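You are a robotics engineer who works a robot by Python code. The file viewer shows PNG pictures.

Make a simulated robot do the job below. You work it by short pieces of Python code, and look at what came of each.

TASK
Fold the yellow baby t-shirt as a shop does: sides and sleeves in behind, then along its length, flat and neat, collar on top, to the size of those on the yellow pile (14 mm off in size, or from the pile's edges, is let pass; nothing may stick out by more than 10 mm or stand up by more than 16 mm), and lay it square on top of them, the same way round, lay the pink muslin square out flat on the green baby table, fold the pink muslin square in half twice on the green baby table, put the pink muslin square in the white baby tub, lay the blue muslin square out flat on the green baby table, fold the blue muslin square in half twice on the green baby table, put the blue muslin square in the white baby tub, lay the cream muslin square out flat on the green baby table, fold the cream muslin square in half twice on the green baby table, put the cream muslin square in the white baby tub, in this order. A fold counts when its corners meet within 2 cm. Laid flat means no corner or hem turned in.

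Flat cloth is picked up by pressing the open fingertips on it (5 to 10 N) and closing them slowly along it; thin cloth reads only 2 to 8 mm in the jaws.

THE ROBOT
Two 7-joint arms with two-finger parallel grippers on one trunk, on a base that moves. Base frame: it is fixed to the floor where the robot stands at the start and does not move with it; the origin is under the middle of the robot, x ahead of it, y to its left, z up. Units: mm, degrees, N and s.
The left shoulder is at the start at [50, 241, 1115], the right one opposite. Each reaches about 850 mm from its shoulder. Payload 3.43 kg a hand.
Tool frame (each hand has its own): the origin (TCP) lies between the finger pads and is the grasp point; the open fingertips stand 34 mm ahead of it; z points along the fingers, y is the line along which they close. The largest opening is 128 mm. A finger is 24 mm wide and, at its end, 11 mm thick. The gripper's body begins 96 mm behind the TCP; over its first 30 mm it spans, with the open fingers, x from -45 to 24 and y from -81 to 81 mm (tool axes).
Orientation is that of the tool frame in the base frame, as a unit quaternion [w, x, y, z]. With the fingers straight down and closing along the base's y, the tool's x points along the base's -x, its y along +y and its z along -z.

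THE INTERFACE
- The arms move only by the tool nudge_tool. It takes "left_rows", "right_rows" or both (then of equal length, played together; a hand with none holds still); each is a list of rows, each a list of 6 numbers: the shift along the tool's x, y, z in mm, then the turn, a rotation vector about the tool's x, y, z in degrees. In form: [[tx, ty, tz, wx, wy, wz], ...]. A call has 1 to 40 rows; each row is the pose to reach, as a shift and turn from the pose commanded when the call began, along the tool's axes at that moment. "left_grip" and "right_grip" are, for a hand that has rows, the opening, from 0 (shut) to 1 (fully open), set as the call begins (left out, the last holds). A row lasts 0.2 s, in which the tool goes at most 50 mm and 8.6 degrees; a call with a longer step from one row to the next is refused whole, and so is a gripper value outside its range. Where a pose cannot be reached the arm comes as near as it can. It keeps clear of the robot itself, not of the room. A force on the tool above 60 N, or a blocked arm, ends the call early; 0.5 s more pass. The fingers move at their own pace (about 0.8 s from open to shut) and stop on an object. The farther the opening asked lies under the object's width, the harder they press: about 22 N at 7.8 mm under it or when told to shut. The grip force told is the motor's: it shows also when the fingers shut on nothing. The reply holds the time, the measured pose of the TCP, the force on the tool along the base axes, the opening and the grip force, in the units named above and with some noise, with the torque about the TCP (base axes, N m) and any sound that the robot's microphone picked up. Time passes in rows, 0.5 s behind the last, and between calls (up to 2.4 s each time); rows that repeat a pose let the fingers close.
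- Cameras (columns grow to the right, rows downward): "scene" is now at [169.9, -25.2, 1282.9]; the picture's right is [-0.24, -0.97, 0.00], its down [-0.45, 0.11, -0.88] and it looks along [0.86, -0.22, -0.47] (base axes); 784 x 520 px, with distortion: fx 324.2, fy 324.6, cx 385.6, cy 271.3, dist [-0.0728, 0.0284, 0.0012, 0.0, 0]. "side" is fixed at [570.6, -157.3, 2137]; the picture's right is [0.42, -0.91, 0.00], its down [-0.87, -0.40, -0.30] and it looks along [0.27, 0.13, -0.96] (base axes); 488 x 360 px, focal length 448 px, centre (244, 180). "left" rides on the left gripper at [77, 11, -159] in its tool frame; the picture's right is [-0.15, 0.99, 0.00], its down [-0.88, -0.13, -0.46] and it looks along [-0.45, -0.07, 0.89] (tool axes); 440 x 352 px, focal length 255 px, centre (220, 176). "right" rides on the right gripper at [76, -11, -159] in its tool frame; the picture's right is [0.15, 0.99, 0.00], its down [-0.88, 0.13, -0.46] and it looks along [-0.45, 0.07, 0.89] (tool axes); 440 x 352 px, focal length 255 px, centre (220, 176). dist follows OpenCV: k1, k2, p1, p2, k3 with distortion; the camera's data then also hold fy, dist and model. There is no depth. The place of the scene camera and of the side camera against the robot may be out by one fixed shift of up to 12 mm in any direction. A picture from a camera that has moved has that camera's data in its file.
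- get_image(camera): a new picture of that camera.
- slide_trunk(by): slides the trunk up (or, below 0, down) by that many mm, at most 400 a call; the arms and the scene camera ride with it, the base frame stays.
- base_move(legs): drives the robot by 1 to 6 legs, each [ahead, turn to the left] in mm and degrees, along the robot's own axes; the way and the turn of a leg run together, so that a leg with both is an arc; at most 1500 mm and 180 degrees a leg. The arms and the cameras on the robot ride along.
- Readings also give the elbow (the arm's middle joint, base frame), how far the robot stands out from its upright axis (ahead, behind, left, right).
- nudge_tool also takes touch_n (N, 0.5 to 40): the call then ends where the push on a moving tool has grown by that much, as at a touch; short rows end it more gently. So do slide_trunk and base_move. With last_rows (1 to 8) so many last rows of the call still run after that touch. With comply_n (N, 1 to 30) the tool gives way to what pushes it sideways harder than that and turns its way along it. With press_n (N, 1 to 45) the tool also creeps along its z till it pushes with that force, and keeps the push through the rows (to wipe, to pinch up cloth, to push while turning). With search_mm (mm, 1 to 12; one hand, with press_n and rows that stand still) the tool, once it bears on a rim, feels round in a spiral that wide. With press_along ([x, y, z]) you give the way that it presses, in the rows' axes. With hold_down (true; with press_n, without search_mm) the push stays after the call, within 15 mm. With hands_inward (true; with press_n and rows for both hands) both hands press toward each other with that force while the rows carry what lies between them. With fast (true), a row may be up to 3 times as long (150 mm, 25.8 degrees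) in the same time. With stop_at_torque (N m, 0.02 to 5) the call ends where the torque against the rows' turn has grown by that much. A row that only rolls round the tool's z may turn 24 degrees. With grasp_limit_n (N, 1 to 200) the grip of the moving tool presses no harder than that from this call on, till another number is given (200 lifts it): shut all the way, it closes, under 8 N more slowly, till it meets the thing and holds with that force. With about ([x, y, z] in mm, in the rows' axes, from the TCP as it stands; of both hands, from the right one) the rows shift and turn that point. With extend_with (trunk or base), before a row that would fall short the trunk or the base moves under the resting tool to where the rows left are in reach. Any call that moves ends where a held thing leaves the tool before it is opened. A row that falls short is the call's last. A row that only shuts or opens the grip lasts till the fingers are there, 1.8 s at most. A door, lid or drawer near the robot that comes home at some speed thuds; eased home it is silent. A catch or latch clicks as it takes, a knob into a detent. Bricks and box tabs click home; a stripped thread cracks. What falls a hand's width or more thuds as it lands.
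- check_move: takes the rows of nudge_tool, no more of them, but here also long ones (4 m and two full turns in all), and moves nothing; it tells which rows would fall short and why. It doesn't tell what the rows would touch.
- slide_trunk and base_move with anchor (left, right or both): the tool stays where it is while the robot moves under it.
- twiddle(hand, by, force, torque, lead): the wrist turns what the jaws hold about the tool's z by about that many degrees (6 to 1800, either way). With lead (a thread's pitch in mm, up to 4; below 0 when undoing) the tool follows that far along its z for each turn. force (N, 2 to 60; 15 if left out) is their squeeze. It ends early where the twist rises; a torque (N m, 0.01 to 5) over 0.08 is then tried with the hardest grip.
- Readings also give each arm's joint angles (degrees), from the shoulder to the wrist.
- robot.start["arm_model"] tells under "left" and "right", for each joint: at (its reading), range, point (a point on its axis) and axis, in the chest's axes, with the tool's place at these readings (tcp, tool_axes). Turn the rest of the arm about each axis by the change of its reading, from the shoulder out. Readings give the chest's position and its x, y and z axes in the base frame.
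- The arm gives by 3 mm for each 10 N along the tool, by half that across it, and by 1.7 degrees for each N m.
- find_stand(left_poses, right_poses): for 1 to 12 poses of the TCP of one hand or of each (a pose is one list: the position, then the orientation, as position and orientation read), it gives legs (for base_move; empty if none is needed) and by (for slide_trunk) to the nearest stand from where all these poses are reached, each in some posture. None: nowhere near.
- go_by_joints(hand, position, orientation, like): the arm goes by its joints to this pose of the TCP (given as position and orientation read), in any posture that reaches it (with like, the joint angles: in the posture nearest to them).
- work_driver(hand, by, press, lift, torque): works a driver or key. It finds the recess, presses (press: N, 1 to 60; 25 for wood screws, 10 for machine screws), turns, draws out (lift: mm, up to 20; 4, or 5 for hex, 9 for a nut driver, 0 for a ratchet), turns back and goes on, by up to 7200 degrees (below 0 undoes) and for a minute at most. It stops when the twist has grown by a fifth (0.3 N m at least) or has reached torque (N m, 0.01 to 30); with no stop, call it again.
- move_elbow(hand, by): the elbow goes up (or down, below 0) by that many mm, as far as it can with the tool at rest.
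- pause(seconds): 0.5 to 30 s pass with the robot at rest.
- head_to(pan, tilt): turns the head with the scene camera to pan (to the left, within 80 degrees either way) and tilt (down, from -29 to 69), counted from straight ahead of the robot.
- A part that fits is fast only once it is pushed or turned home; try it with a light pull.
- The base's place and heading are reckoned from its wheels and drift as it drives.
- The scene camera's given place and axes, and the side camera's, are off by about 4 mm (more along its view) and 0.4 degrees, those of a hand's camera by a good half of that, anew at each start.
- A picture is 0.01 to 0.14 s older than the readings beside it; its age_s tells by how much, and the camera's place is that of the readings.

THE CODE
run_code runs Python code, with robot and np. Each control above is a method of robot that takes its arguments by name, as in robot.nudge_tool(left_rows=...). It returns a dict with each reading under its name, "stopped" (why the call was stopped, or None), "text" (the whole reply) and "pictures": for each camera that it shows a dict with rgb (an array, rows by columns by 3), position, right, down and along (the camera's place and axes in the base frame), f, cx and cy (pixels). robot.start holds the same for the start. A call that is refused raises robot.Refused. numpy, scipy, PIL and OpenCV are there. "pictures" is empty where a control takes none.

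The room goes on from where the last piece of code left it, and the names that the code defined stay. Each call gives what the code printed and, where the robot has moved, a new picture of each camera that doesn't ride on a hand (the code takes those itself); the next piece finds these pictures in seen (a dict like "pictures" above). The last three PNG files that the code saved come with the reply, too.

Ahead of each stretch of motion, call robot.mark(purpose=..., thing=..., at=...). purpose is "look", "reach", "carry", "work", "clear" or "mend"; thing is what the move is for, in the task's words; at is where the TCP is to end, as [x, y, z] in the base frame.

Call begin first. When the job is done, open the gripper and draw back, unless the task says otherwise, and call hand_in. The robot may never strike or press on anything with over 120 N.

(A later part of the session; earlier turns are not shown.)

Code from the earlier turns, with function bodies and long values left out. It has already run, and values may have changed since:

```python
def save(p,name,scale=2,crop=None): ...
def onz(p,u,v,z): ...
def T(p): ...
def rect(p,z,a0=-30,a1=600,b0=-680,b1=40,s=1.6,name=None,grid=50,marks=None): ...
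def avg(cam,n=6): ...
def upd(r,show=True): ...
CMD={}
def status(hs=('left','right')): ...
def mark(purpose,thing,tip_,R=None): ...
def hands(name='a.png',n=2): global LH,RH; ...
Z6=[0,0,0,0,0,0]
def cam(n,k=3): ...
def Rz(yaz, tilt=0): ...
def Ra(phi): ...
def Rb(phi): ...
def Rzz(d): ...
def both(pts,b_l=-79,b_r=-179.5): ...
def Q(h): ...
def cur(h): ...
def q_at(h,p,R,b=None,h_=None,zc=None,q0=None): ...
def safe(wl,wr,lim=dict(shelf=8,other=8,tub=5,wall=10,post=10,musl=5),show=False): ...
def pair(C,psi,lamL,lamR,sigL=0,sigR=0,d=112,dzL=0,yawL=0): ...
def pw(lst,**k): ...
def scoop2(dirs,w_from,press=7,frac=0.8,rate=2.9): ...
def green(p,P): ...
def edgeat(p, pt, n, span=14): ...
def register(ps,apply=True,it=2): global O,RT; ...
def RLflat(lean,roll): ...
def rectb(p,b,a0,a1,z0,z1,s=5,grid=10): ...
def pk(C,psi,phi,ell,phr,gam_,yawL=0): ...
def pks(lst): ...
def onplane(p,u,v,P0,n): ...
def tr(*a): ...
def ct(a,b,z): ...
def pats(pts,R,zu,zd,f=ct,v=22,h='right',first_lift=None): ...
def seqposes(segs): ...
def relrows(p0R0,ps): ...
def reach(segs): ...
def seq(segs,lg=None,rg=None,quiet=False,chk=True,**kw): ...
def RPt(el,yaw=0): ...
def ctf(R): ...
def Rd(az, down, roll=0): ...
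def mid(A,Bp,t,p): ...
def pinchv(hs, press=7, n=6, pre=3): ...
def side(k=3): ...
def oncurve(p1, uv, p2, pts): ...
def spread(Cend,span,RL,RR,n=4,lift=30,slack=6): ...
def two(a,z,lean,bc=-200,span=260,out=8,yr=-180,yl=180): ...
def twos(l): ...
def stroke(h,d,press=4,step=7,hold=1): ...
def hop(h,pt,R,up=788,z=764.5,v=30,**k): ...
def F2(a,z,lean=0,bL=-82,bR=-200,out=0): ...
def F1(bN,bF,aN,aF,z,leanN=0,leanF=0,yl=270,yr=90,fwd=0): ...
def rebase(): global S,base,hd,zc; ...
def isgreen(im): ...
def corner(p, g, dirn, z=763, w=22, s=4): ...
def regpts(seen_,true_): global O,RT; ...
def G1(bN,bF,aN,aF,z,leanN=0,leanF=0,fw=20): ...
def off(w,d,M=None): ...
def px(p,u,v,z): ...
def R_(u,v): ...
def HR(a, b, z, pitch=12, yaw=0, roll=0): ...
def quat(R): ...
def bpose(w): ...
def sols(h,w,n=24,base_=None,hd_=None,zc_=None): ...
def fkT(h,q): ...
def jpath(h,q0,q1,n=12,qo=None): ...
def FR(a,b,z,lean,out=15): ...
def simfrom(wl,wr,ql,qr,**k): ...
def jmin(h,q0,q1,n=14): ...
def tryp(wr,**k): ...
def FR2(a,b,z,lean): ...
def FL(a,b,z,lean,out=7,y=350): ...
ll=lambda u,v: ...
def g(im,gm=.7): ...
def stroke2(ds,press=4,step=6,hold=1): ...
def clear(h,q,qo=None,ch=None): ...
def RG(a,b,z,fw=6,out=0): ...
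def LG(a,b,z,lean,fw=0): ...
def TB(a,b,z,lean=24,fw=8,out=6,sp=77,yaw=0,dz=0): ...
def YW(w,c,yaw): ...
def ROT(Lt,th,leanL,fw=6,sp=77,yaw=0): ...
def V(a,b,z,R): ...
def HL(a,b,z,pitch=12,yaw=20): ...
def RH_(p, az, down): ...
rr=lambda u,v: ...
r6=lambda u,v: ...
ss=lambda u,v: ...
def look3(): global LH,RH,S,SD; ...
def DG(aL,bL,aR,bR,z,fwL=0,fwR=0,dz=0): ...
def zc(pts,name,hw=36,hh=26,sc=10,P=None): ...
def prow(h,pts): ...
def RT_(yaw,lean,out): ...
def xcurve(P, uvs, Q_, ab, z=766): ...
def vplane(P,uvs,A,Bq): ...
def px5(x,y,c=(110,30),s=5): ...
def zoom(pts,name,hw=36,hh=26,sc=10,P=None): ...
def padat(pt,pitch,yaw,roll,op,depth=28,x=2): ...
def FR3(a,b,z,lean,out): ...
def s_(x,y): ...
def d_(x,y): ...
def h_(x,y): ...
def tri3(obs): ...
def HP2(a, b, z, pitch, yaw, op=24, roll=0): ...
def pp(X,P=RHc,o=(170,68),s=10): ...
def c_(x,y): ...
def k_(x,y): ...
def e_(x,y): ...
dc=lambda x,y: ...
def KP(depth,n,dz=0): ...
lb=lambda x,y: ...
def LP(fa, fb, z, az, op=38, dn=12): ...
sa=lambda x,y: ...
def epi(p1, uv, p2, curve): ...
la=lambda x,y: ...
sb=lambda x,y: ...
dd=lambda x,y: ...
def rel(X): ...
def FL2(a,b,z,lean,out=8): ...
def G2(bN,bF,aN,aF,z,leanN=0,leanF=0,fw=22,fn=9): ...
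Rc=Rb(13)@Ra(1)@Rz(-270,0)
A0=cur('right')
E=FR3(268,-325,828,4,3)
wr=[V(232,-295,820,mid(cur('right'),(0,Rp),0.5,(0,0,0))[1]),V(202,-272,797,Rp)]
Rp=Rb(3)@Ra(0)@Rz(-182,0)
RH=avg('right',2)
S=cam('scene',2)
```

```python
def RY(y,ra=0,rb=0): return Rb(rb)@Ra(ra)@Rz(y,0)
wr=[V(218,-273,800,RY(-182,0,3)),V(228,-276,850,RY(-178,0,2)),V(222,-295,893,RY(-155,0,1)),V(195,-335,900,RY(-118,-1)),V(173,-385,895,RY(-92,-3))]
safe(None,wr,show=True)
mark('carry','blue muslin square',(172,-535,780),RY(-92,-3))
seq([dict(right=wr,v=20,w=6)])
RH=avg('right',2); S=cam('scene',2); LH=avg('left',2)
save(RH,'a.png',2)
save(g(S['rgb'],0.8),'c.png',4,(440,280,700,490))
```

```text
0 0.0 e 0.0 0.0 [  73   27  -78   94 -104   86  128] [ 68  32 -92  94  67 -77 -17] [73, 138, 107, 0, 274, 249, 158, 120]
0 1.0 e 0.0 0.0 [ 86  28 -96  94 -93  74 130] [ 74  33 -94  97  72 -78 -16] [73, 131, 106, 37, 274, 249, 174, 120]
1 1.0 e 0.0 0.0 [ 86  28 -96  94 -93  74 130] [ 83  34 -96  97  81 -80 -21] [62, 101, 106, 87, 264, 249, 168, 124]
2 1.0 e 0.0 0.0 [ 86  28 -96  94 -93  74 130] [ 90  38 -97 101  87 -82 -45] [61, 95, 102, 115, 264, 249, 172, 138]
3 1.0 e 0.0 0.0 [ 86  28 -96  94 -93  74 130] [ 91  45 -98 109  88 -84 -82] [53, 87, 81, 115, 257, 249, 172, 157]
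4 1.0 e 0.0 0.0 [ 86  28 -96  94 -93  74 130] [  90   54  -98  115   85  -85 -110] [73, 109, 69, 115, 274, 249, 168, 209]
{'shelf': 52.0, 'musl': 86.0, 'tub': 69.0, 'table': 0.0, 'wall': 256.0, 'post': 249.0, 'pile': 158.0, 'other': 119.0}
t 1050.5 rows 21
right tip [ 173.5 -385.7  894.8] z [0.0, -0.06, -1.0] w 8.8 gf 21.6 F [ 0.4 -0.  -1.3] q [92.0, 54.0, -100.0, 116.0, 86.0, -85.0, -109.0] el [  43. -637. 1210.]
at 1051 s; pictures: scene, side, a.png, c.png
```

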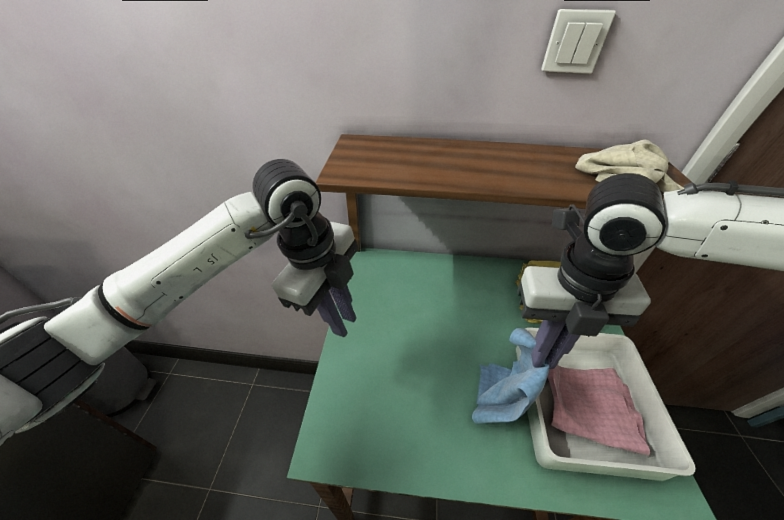

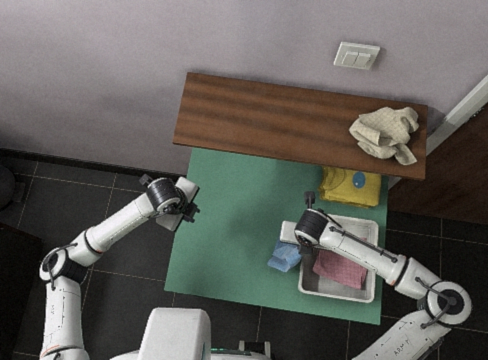

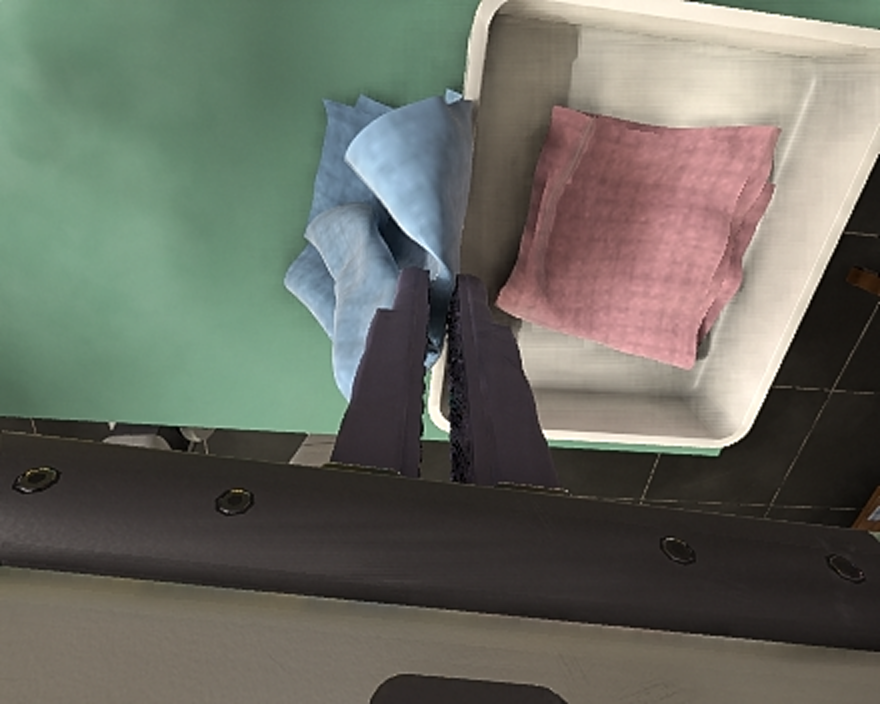

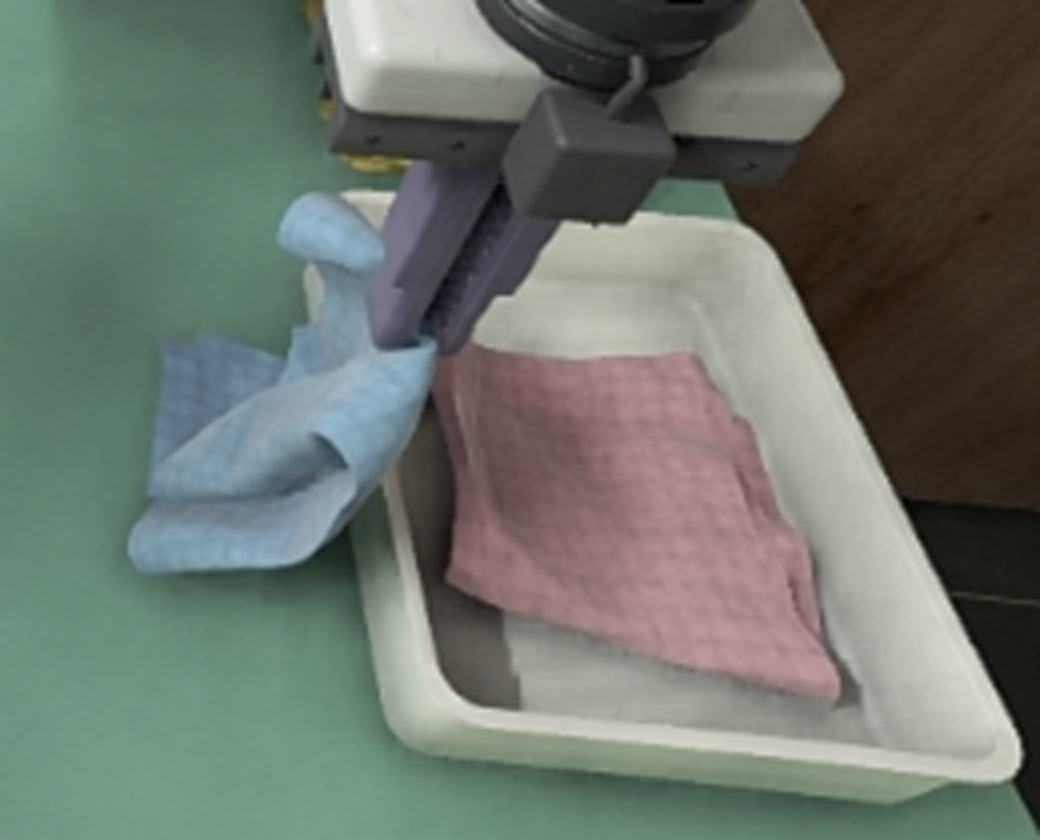

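```python
Rt=RY(-92,-3)
wr=[V(173,-415,880,Rt),V(172,-445,852,Rt),V(172,-472,834,Rt)]
safe(None,wr)
seq([dict(right=wr,v=14)])
RH=avg('right',2); S=cam('scene',2)
save(RH,'a.png',2)
save(g(S['rgb'],0.8),'c.png',4,(440,280,700,490))
```

```text
{'shelf': 72.0, 'musl': 109.0, 'tub': 28.0, 'table': 71.0, 'wall': 273.0, 'post': 248.0, 'pile': 153.0, 'other': 209.0}
t 1053.1 rows 10
right tip [ 173.3 -472.7  834.5] z [0.0, -0.06, -1.0] w 8.8 gf 22.2 F [-0.6  0.5 -0.6] q [87.0, 66.0, -106.0, 113.0, 79.0, -76.0, -122.0] el [  -9. -680. 1193.]
at 1053 s; pictures: scene, side, a.png, c.png
```

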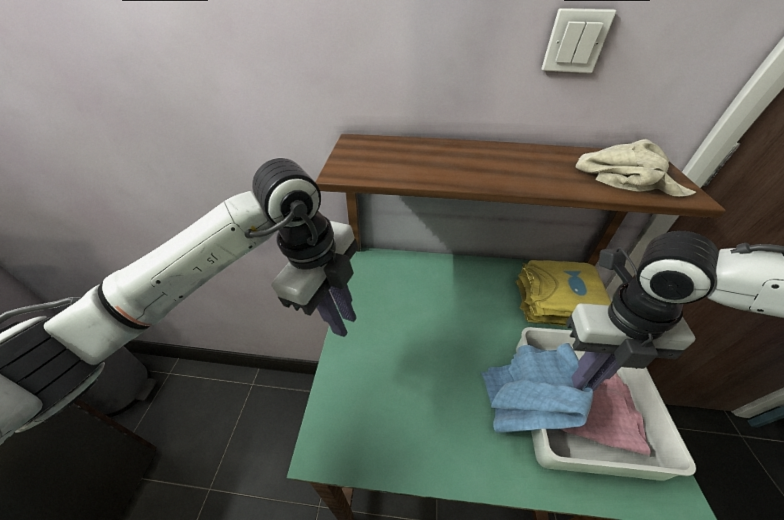

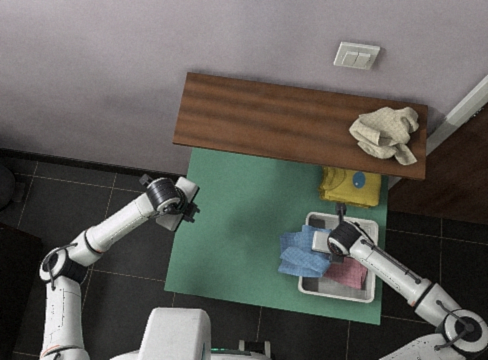

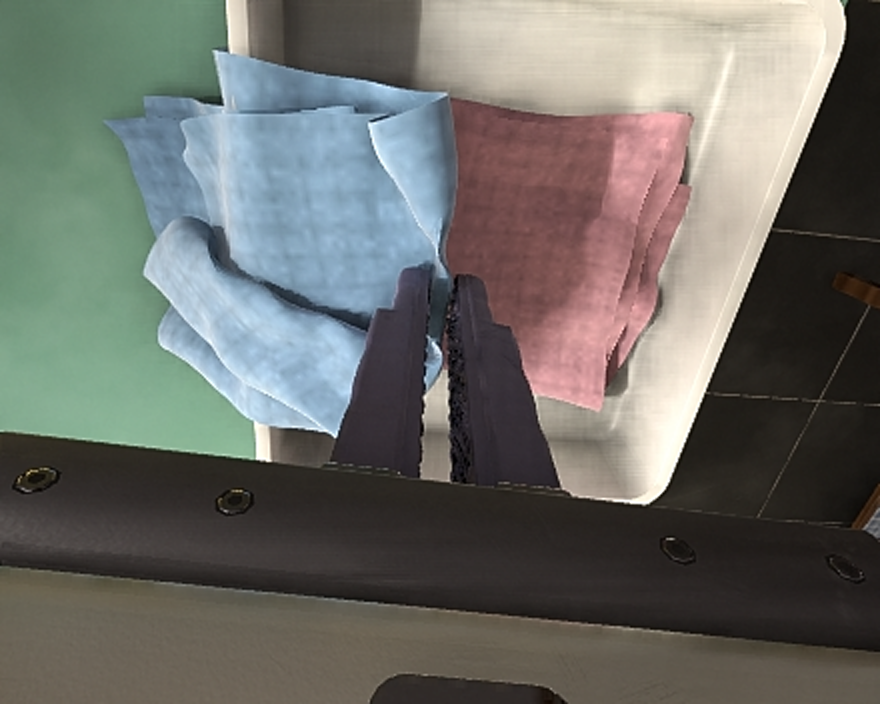

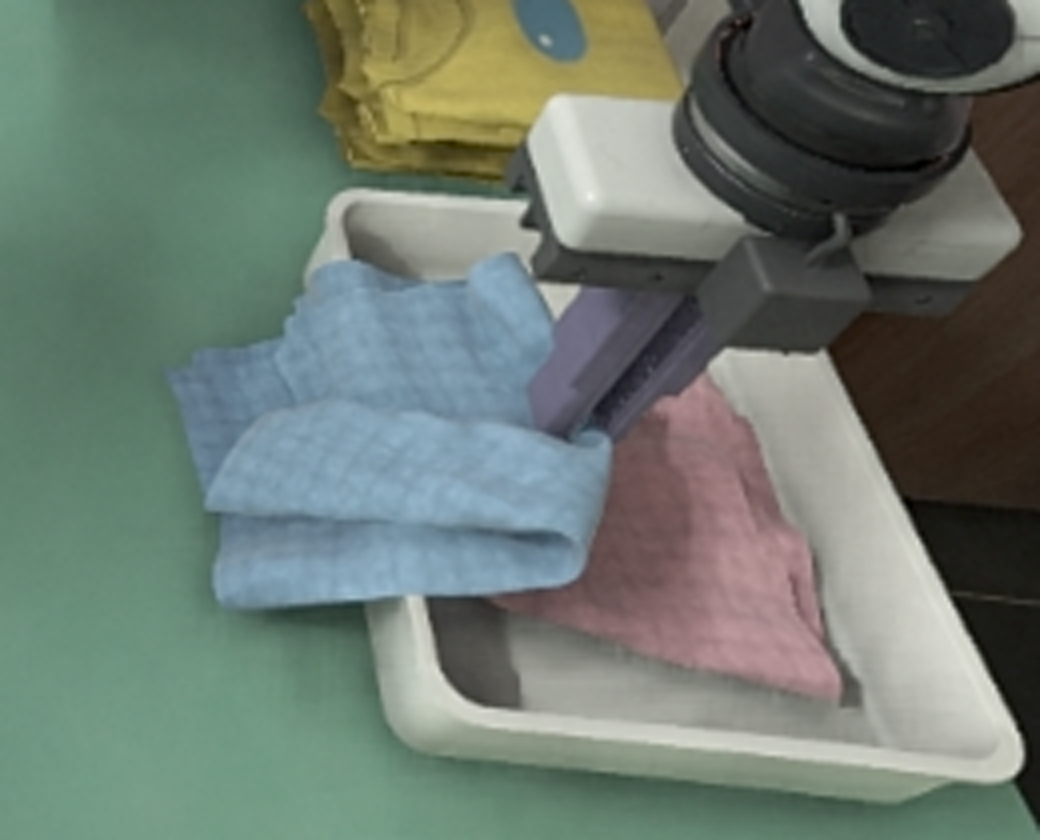

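```python
RH=avg('right',3); S=cam('scene',4); SD=side(4); LH=avg('left',2)
for nm,us,uh in (('A',(481.5,373),(52,60.5)),('B',(489.3,367.8),(72.5,48.5)),('top',(511.8,359.5),(92.5,59)),('bot',(526,345),(107.5,25))):
    print(nm,tri3([(S,us),(RH,uh)]))
save(g(RH['rgb'],0.9),'a.png',4.5,(30,10,260,230))
save(g(S['rgb'],0.8),'b.png',8,(470,330,610,445))
rect(SD,820,60,290,-540,-310,4,'c.png')
```

```text
A (array([ 219.7, -321.7,  767.2]), [5.2, 5.2])
B (array([ 232.3, -339.3,  765.2]), [3.9, 3.9])
top (array([ 229.1, -371.1,  806.4]), [3.4, 3.4])
bot (array([ 250.8, -393.1,  828.3]), [5.8, 5.8])
at 1053 s; pictures: a.png, b.png, c.png
```

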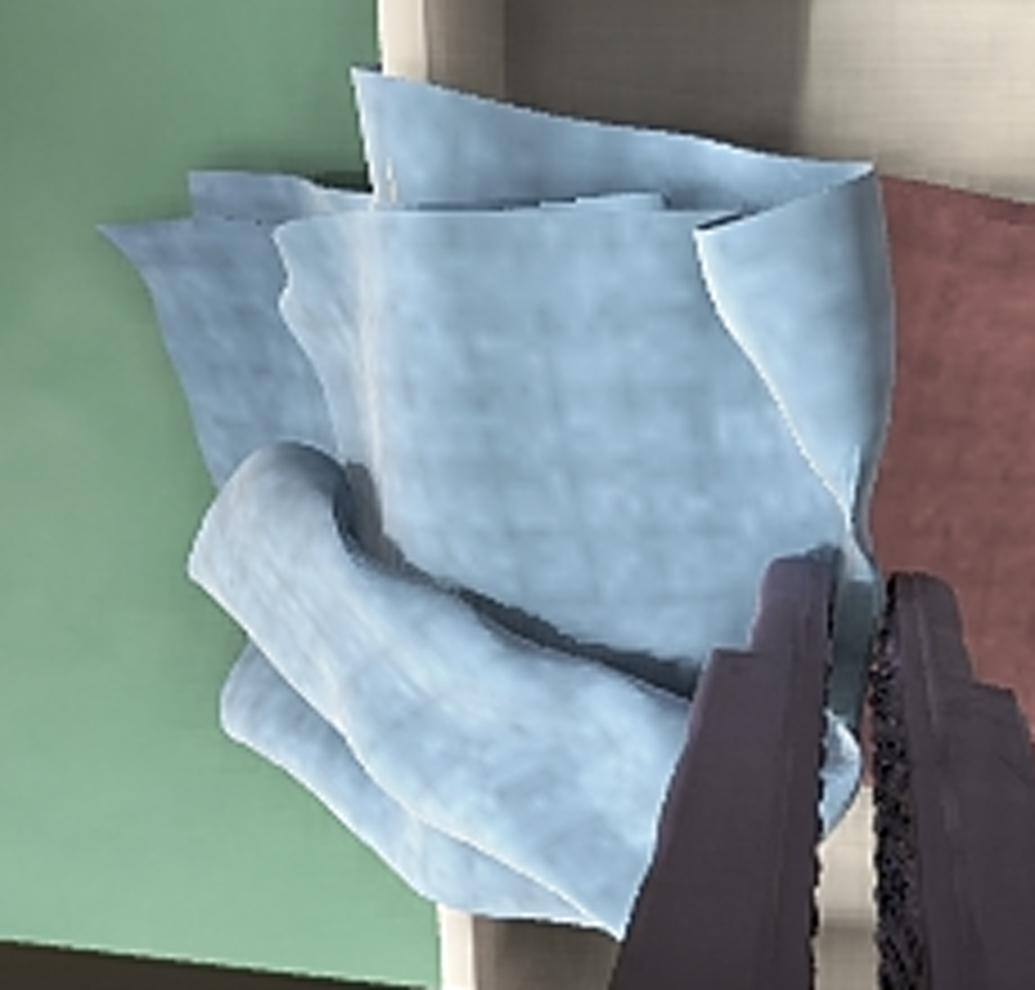

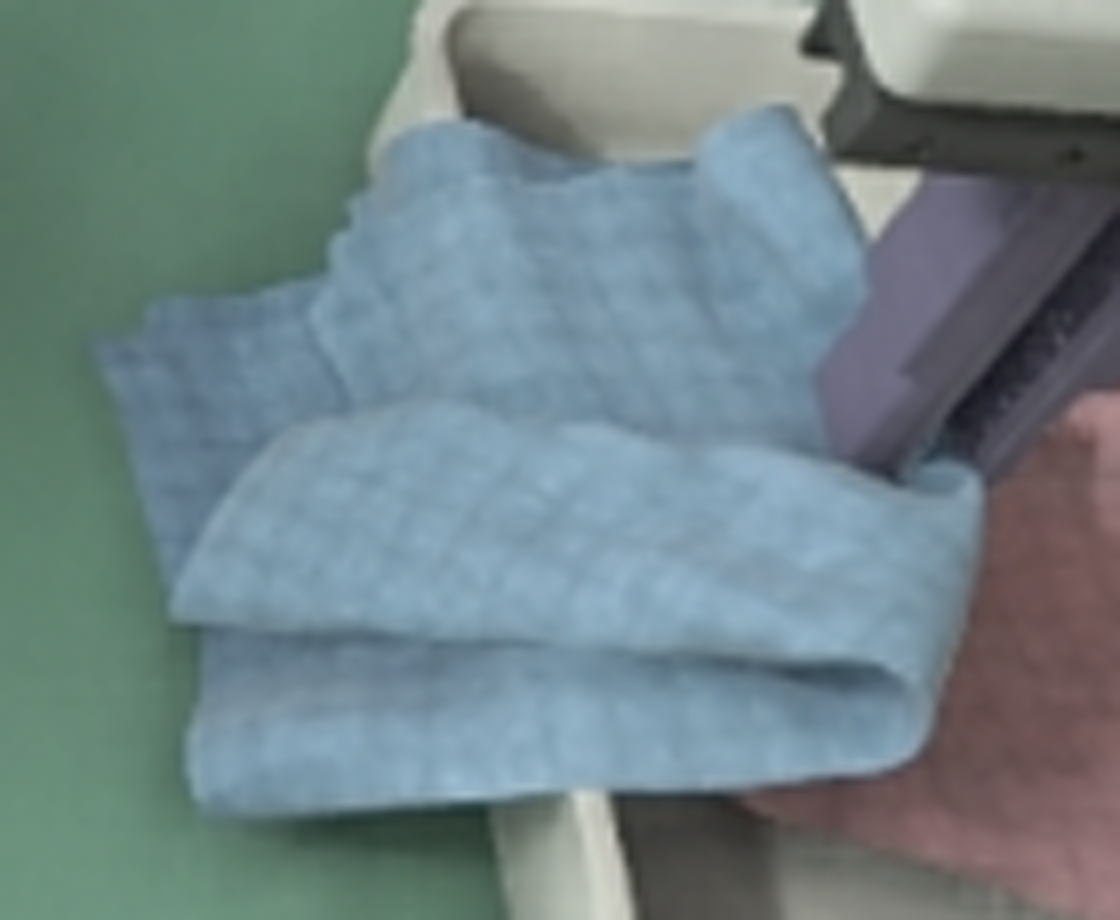

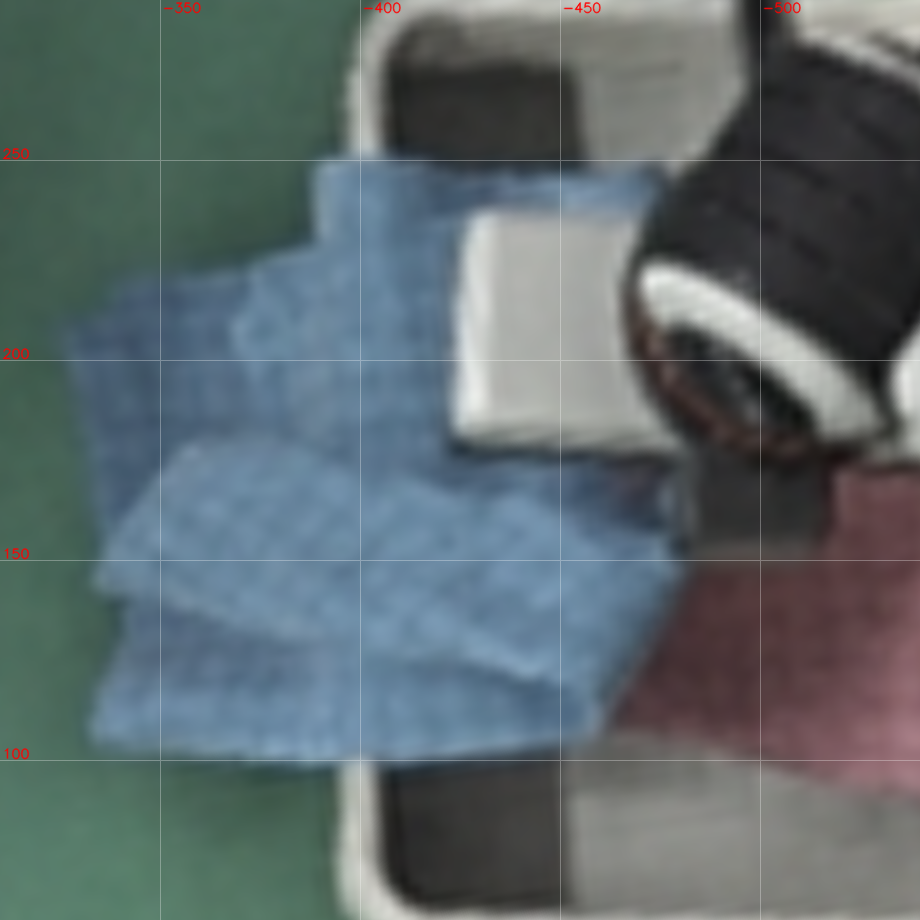

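```python
print([j['range'] for j in robot.start['arm_model']['right']['joints']] if 'joints' in robot.start['arm_model']['right'] else robot.start['arm_model']['right'].keys())
wr=[V(176,-445,880,RY(-92,-3)),V(185,-400,935,RY(-100,-2)),V(212,-310,968,RY(-135,0,0)),V(235,-215,960,RY(-172,0,0))]
wl=[V(215,-55,890,RY(300,-6,3)),V(205,-40,900,RY(260,-5,2)),V(200,-35,905,RY(215,-5,0)),V(200,-35,905,RY(170,-5,0))]
safe(wl,wr,show=True); print(reach([dict(left=wl,right=wr,v=22,w=8)]))
```

```text
dict_keys(['at', 'range', 'point', 'axis', 'slides', 'tcp', 'tool_axes'])
0 0.0 e 0.0 0.0 [  74   28  -79   94 -103   85  128] [  73   67  -90  113   76  -81 -123] [72, 110, 43, 71, 273, 248, 152, 293]
0 1.0 e 0.0 0.0 [ 89  29 -98  95 -91  75  90] [  84   64  -94  115   82  -85 -120] [42, 106, 54, 117, 247, 224, 157, 259]
1 1.0 e 0.0 0.0 [ 91  31 -99  97 -89  77  49] [  97   57  -98  114   91  -88 -107] [48, 95, 108, 136, 251, 229, 178, 232]
2 1.0 e 0.0 0.0 [ 92  31 -99  96 -86  78   3] [102  40 -99 104  98 -86 -67] [72, 85, 153, 141, 251, 256, 211, 125]
3 1.0 e 0.0 0.0 [ 92  31 -99  96 -86  78 -42] [ 99  23 -99  89  99 -85 -27] [49, 84, 210, 142, 250, 259, 254, 49]
{'shelf': 42.0, 'musl': 83.0, 'tub': 39.0, 'table': 71.0, 'wall': 246.0, 'post': 223.0, 'pile': 152.0, 'other': 49.0}
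(24, 'every row is in reach')
at 1053 s; pictures: scene, side
```

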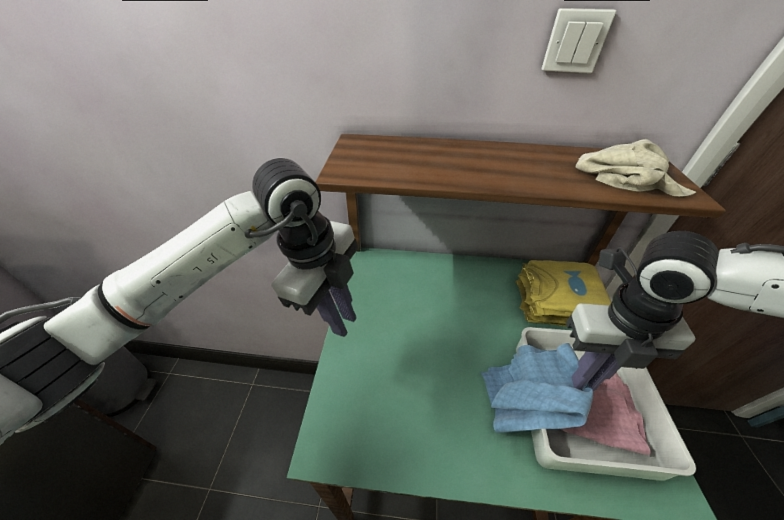

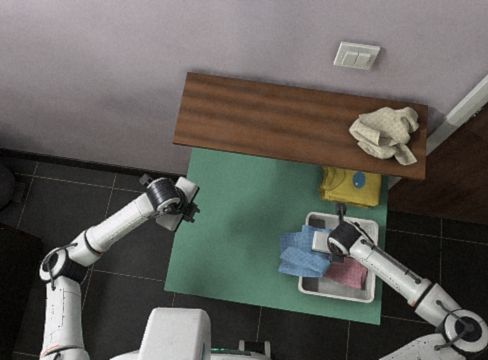

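```python
wr=[V(176,-445,880,RY(-92,-3)),V(185,-400,935,RY(-100,-2)),V(212,-315,968,RY(-135,0,0)),V(235,-230,962,RY(-172,0,0))]
safe(None,wr)
mark('mend','blue muslin square',wr[-1][0],wr[-1][1])
seq([dict(right=wr,v=20,w=6)])
hands('a.png'); S=cam('scene',2)
save(g(S['rgb'],0.8),'c.png',6,(380,250,540,400))
```

```text
{'shelf': 50.0, 'musl': 81.0, 'tub': 39.0, 'table': 71.0, 'wall': 250.0, 'post': 248.0, 'pile': 152.0, 'other': 89.0}
t 1057.7 rows 21
right tip [ 233.2 -229.9  961.9] z [0.0, 0.01, -1.0] w 9.2 gf 21.9 F [-0.8 -0.1 -1.2] q [98.0, 26.0, -96.0, 91.0, 97.0, -87.0, -28.0] el [ 115. -509. 1242.]
at 1059 s; pictures: scene, side, a.png, c.png
```

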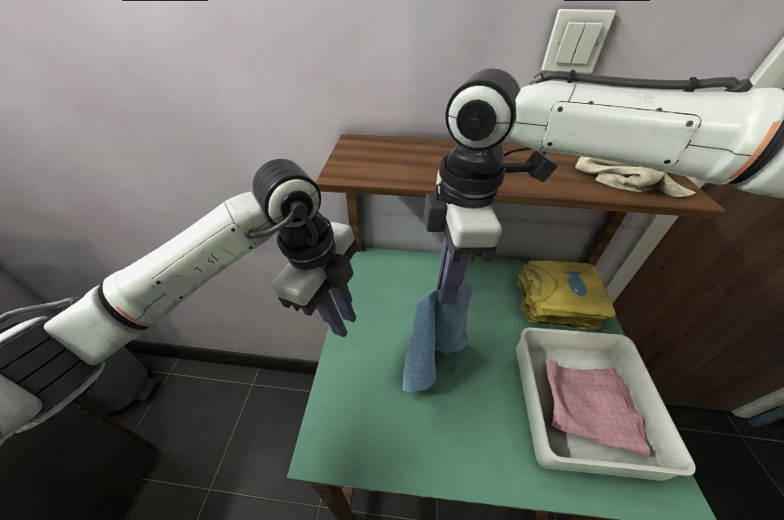

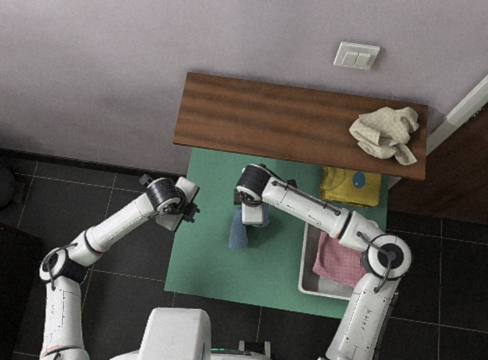

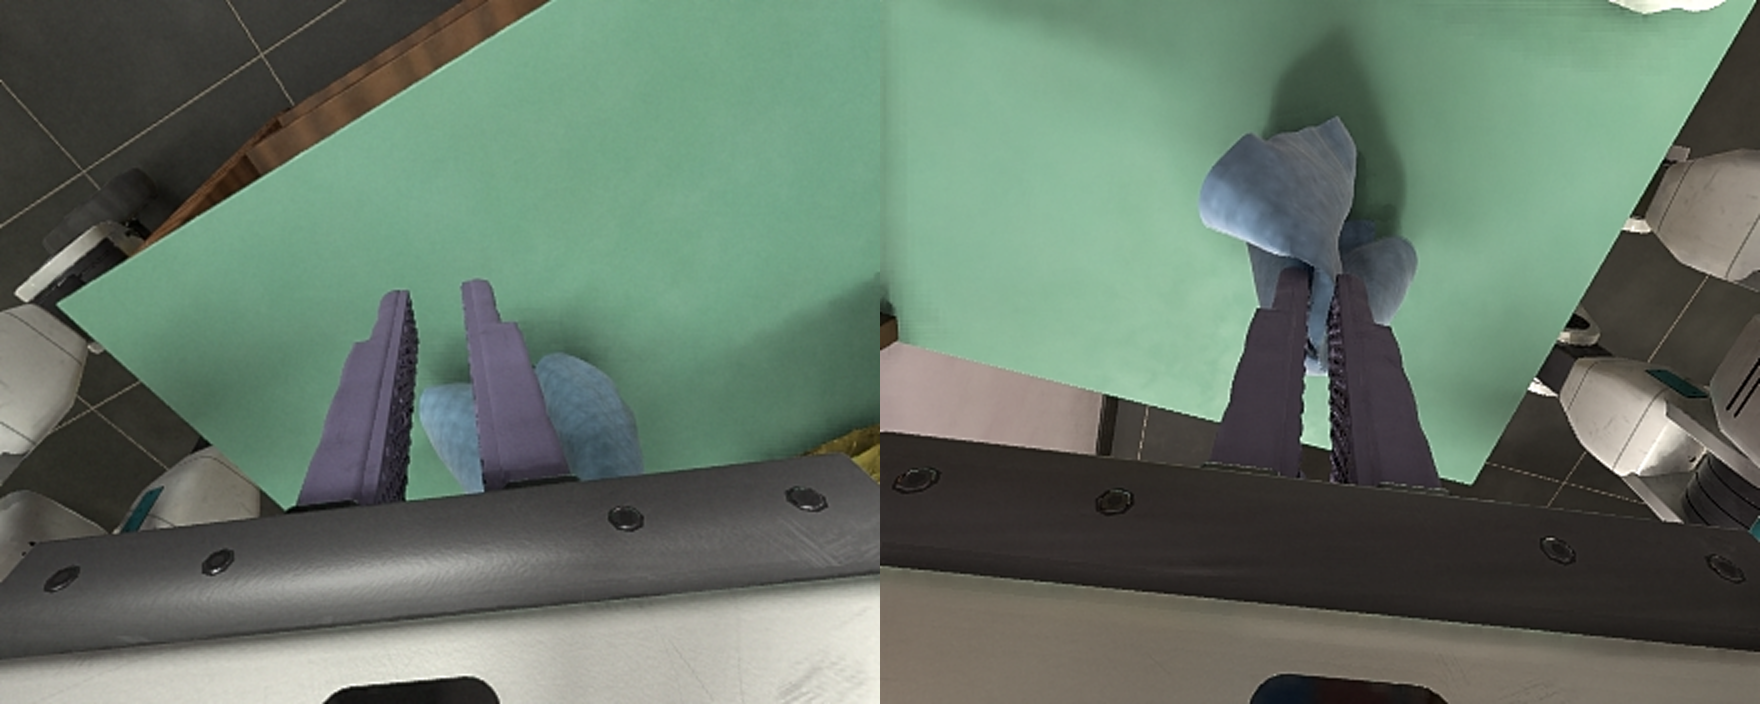

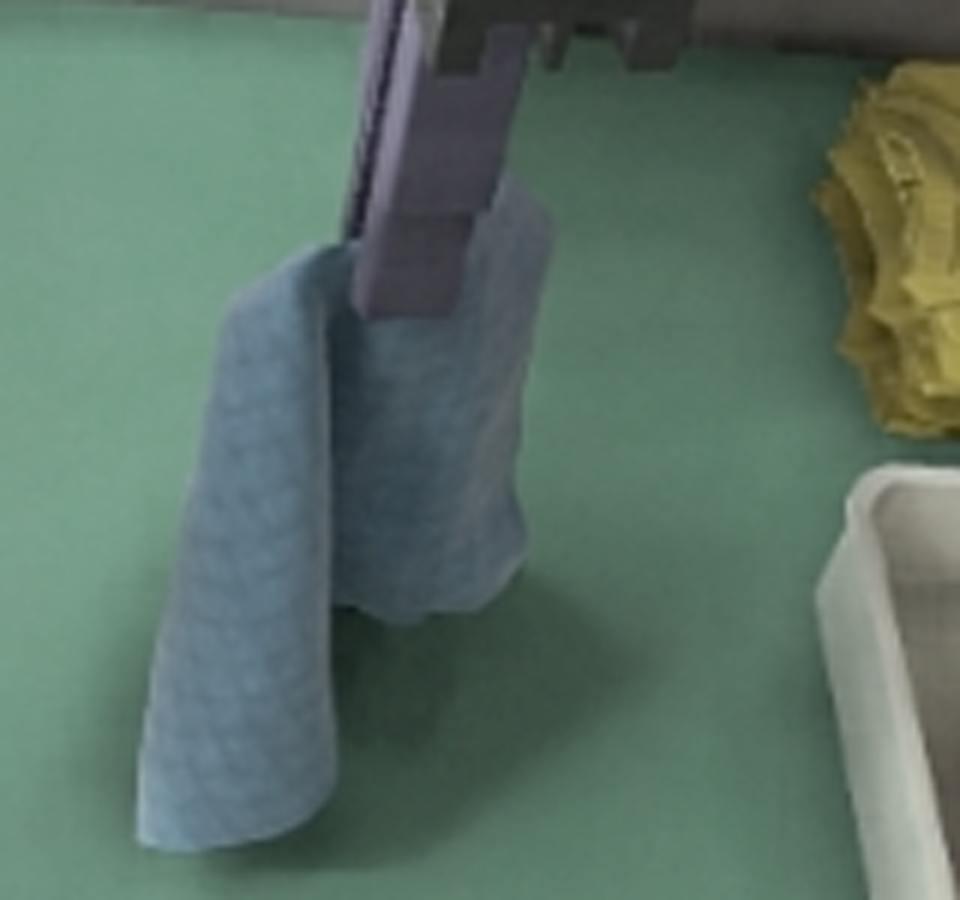

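```python
Rl=RY(-172,0,0)
wr=[V(190,-233,945,Rl),V(135,-240,895,Rl),V(85,-247,830,Rl),V(45,-252,782,Rl)]
safe(None,wr,show=True); print(reach([dict(right=wr,v=20)]))
mark('mend','blue muslin square',wr[-1][0],wr[-1][1])
seq([dict(right=wr,v=20,w=6)])
hands('a.png'); S=cam('scene',3); SD=side(3)
save(g(S['rgb'],0.8),'c.png',5,(360,320,560,500))
rect(SD,766,0,330,-390,-60,3,'b.png')
```

```text
0 0.0 e 0.0 0.0 [  73   27  -78   94 -104   86  128] [100  26 -99  91  99 -85 -28] [51, 83, 200, 115, 252, 248, 244, 90]
0 1.0 e 0.0 0.0 [ 86  28 -96  94 -93  74 130] [ 99  28 -99 102  97 -83 -19] [72, 126, 186, 115, 273, 248, 252, 86]
1 1.0 e 0.0 0.0 [ 86  28 -96  94 -93  74 130] [  92   31 -100  114   88  -81   -9] [72, 180, 153, 115, 273, 248, 263, 101]
2 1.0 e 0.0 0.0 [ 86  28 -96  94 -93  74 130] [  81   32 -102  121   74  -80   -1] [72, 203, 130, 68, 273, 248, 279, 125]
3 1.0 e 0.0 0.0 [ 86  28 -96  94 -93  74 130] [  70   33 -103  124   62  -81    4] [72, 203, 128, 20, 273, 248, 287, 150]
{'shelf': 51.0, 'musl': 83.0, 'tub': 128.0, 'table': 20.0, 'wall': 252.0, 'post': 248.0, 'pile': 244.0, 'other': 86.0}
(16, 'every row is in reach')
t 1062.3 rows 16
right tip [  45.3 -252.3  782.4] z [-0.0, -0.0, -1.0] w 9.2 gf 22.1 F [-0.3 -0.2  0.4] q [81.0, 30.0, -114.0, 124.0, 67.0, -72.0, 8.0] el [ 106. -530. 1152.]
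at 1062 s; pictures: scene, side, a.png, c.png, b.png
```

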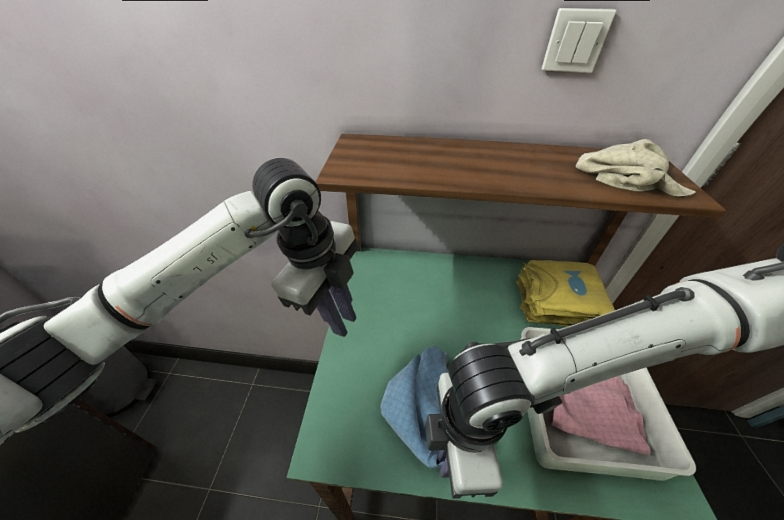

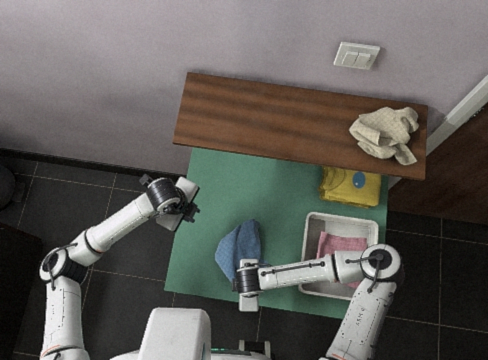

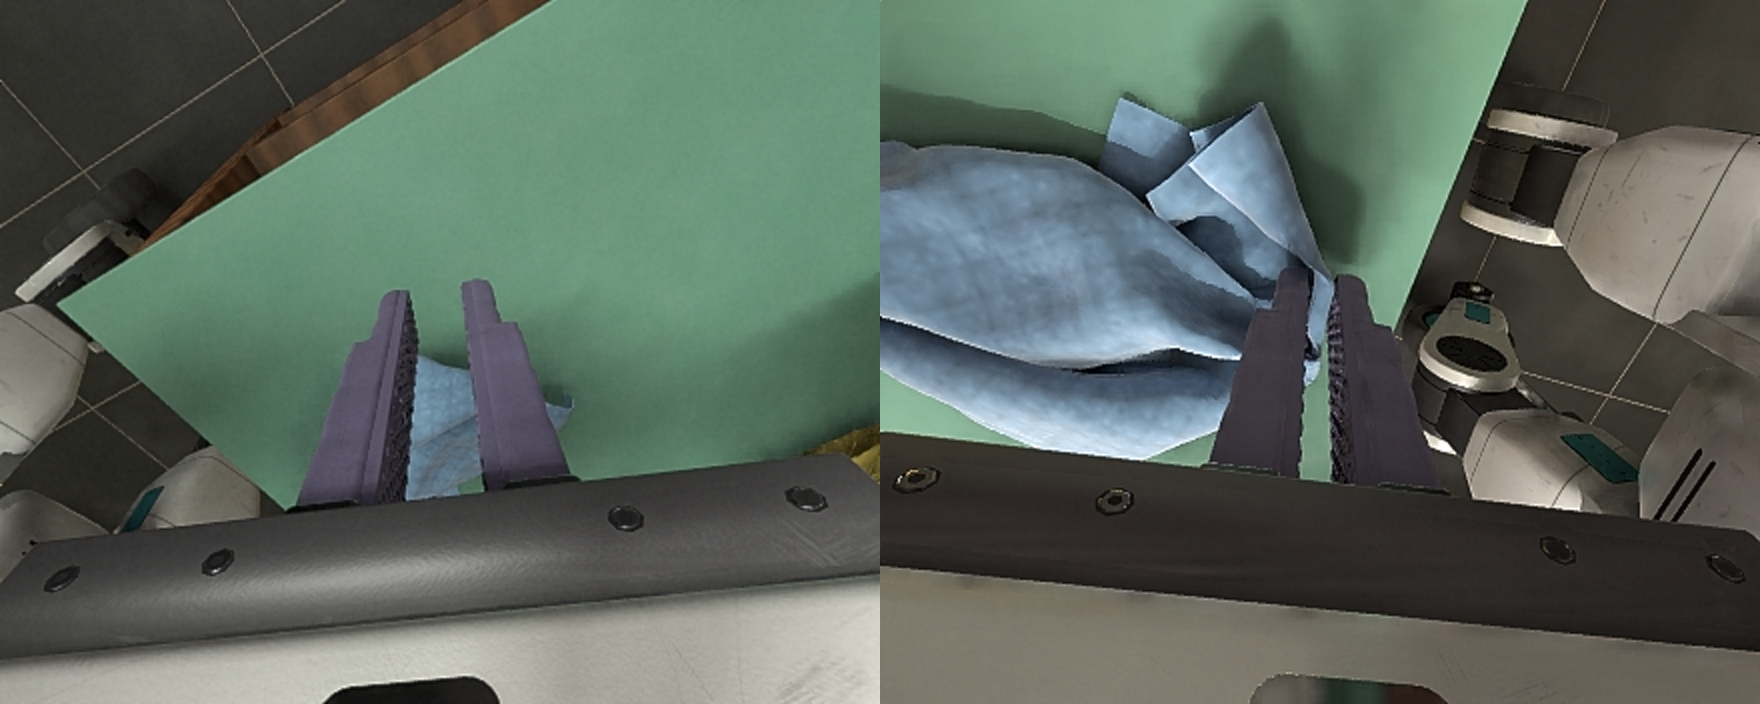

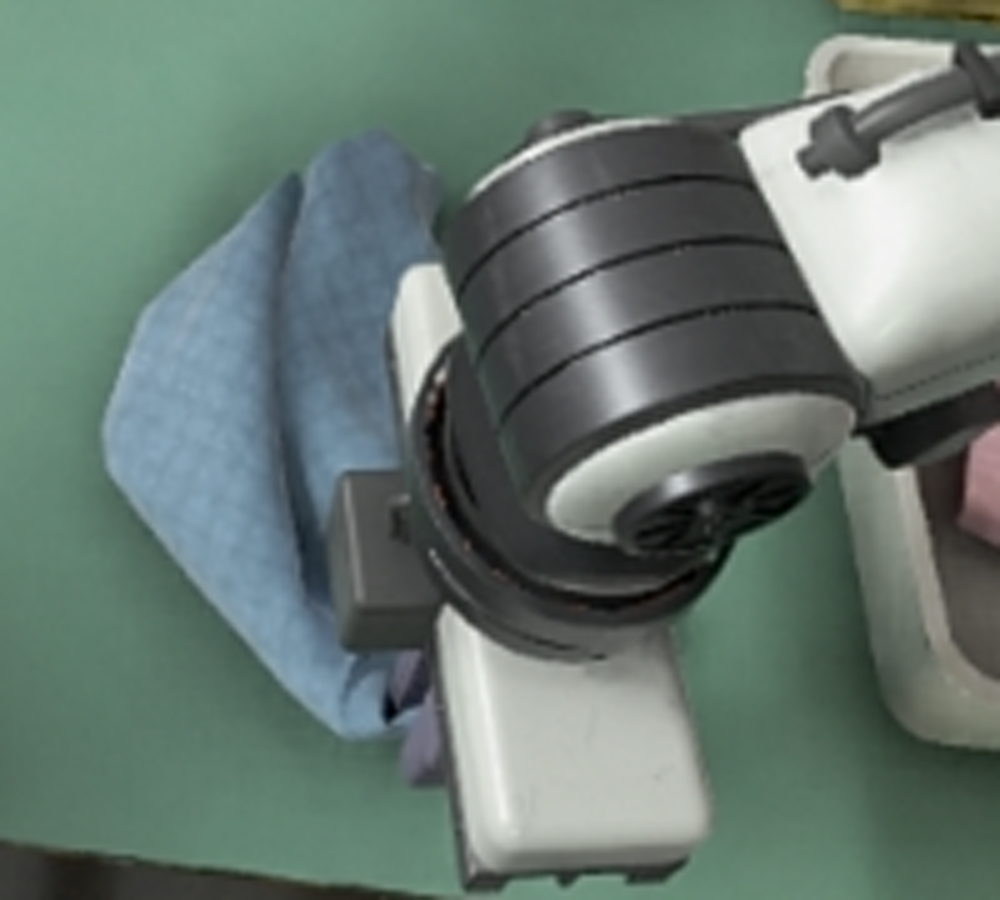

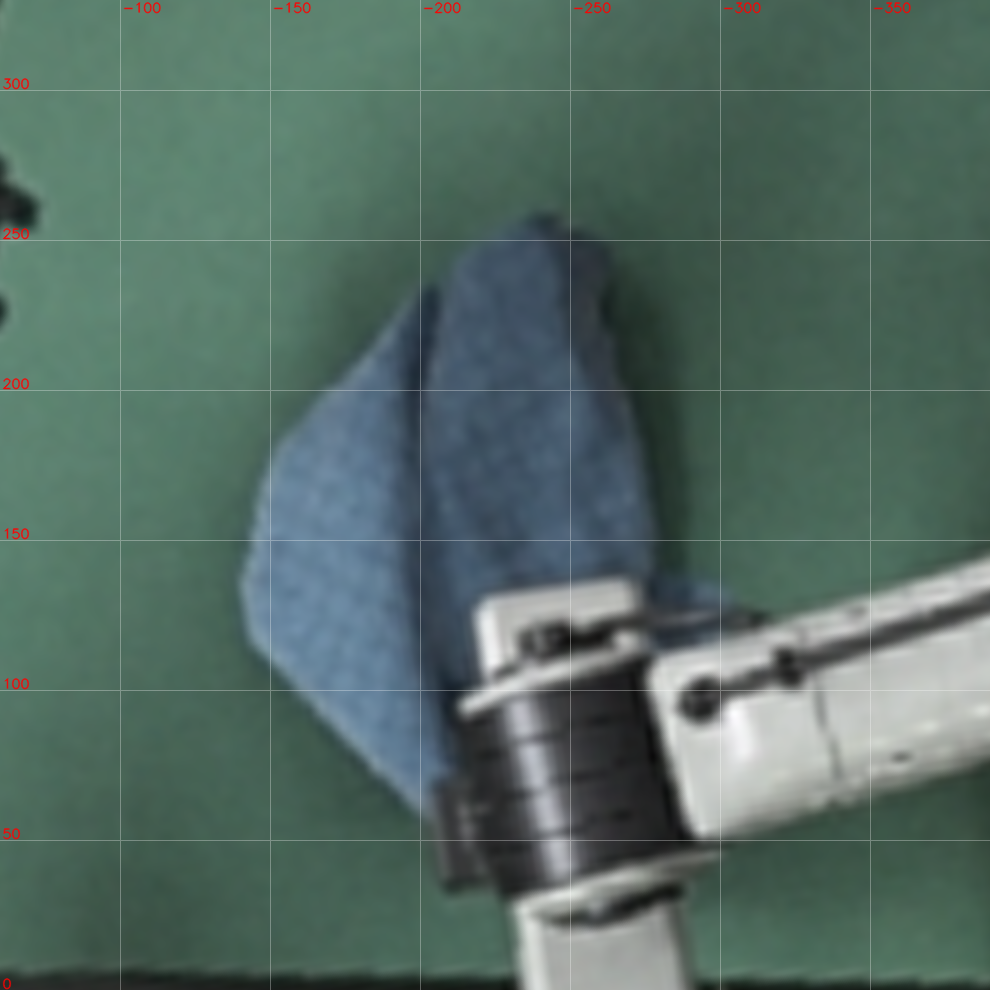

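```python
RH=avg('right',3)
save(g(RH['rgb'],0.7),'a.png',6,(80,20,250,180))
for nm,uv in (('bottom',((1121-880)/2,48)),('4th',((1148-880)/2,97.5)),('loop',((1260-880)/2,51)),('loop2',((1190-880)/2,81))):
    print(nm,[T(onz(RH,*uv,z)).round(0).tolist() for z in (764,780,800)])
rect(RH,764,20,200,-360,-180,5,'b.png',grid=10)
```

```text
bottom [[138.0, -304.0, 764.0], [133.0, -306.0, 780.0], [126.0, -308.0, 800.0]]
4th [[124.0, -271.0, 764.0], [120.0, -275.0, 780.0], [115.0, -280.0, 800.0]]
loop [[88.0, -316.0, 764.0], [87.0, -317.0, 780.0], [85.0, -318.0, 800.0]]
loop2 [[110.0, -288.0, 764.0], [107.0, -291.0, 780.0], [103.0, -295.0, 800.0]]
at 1062 s; pictures: a.png, b.png
```

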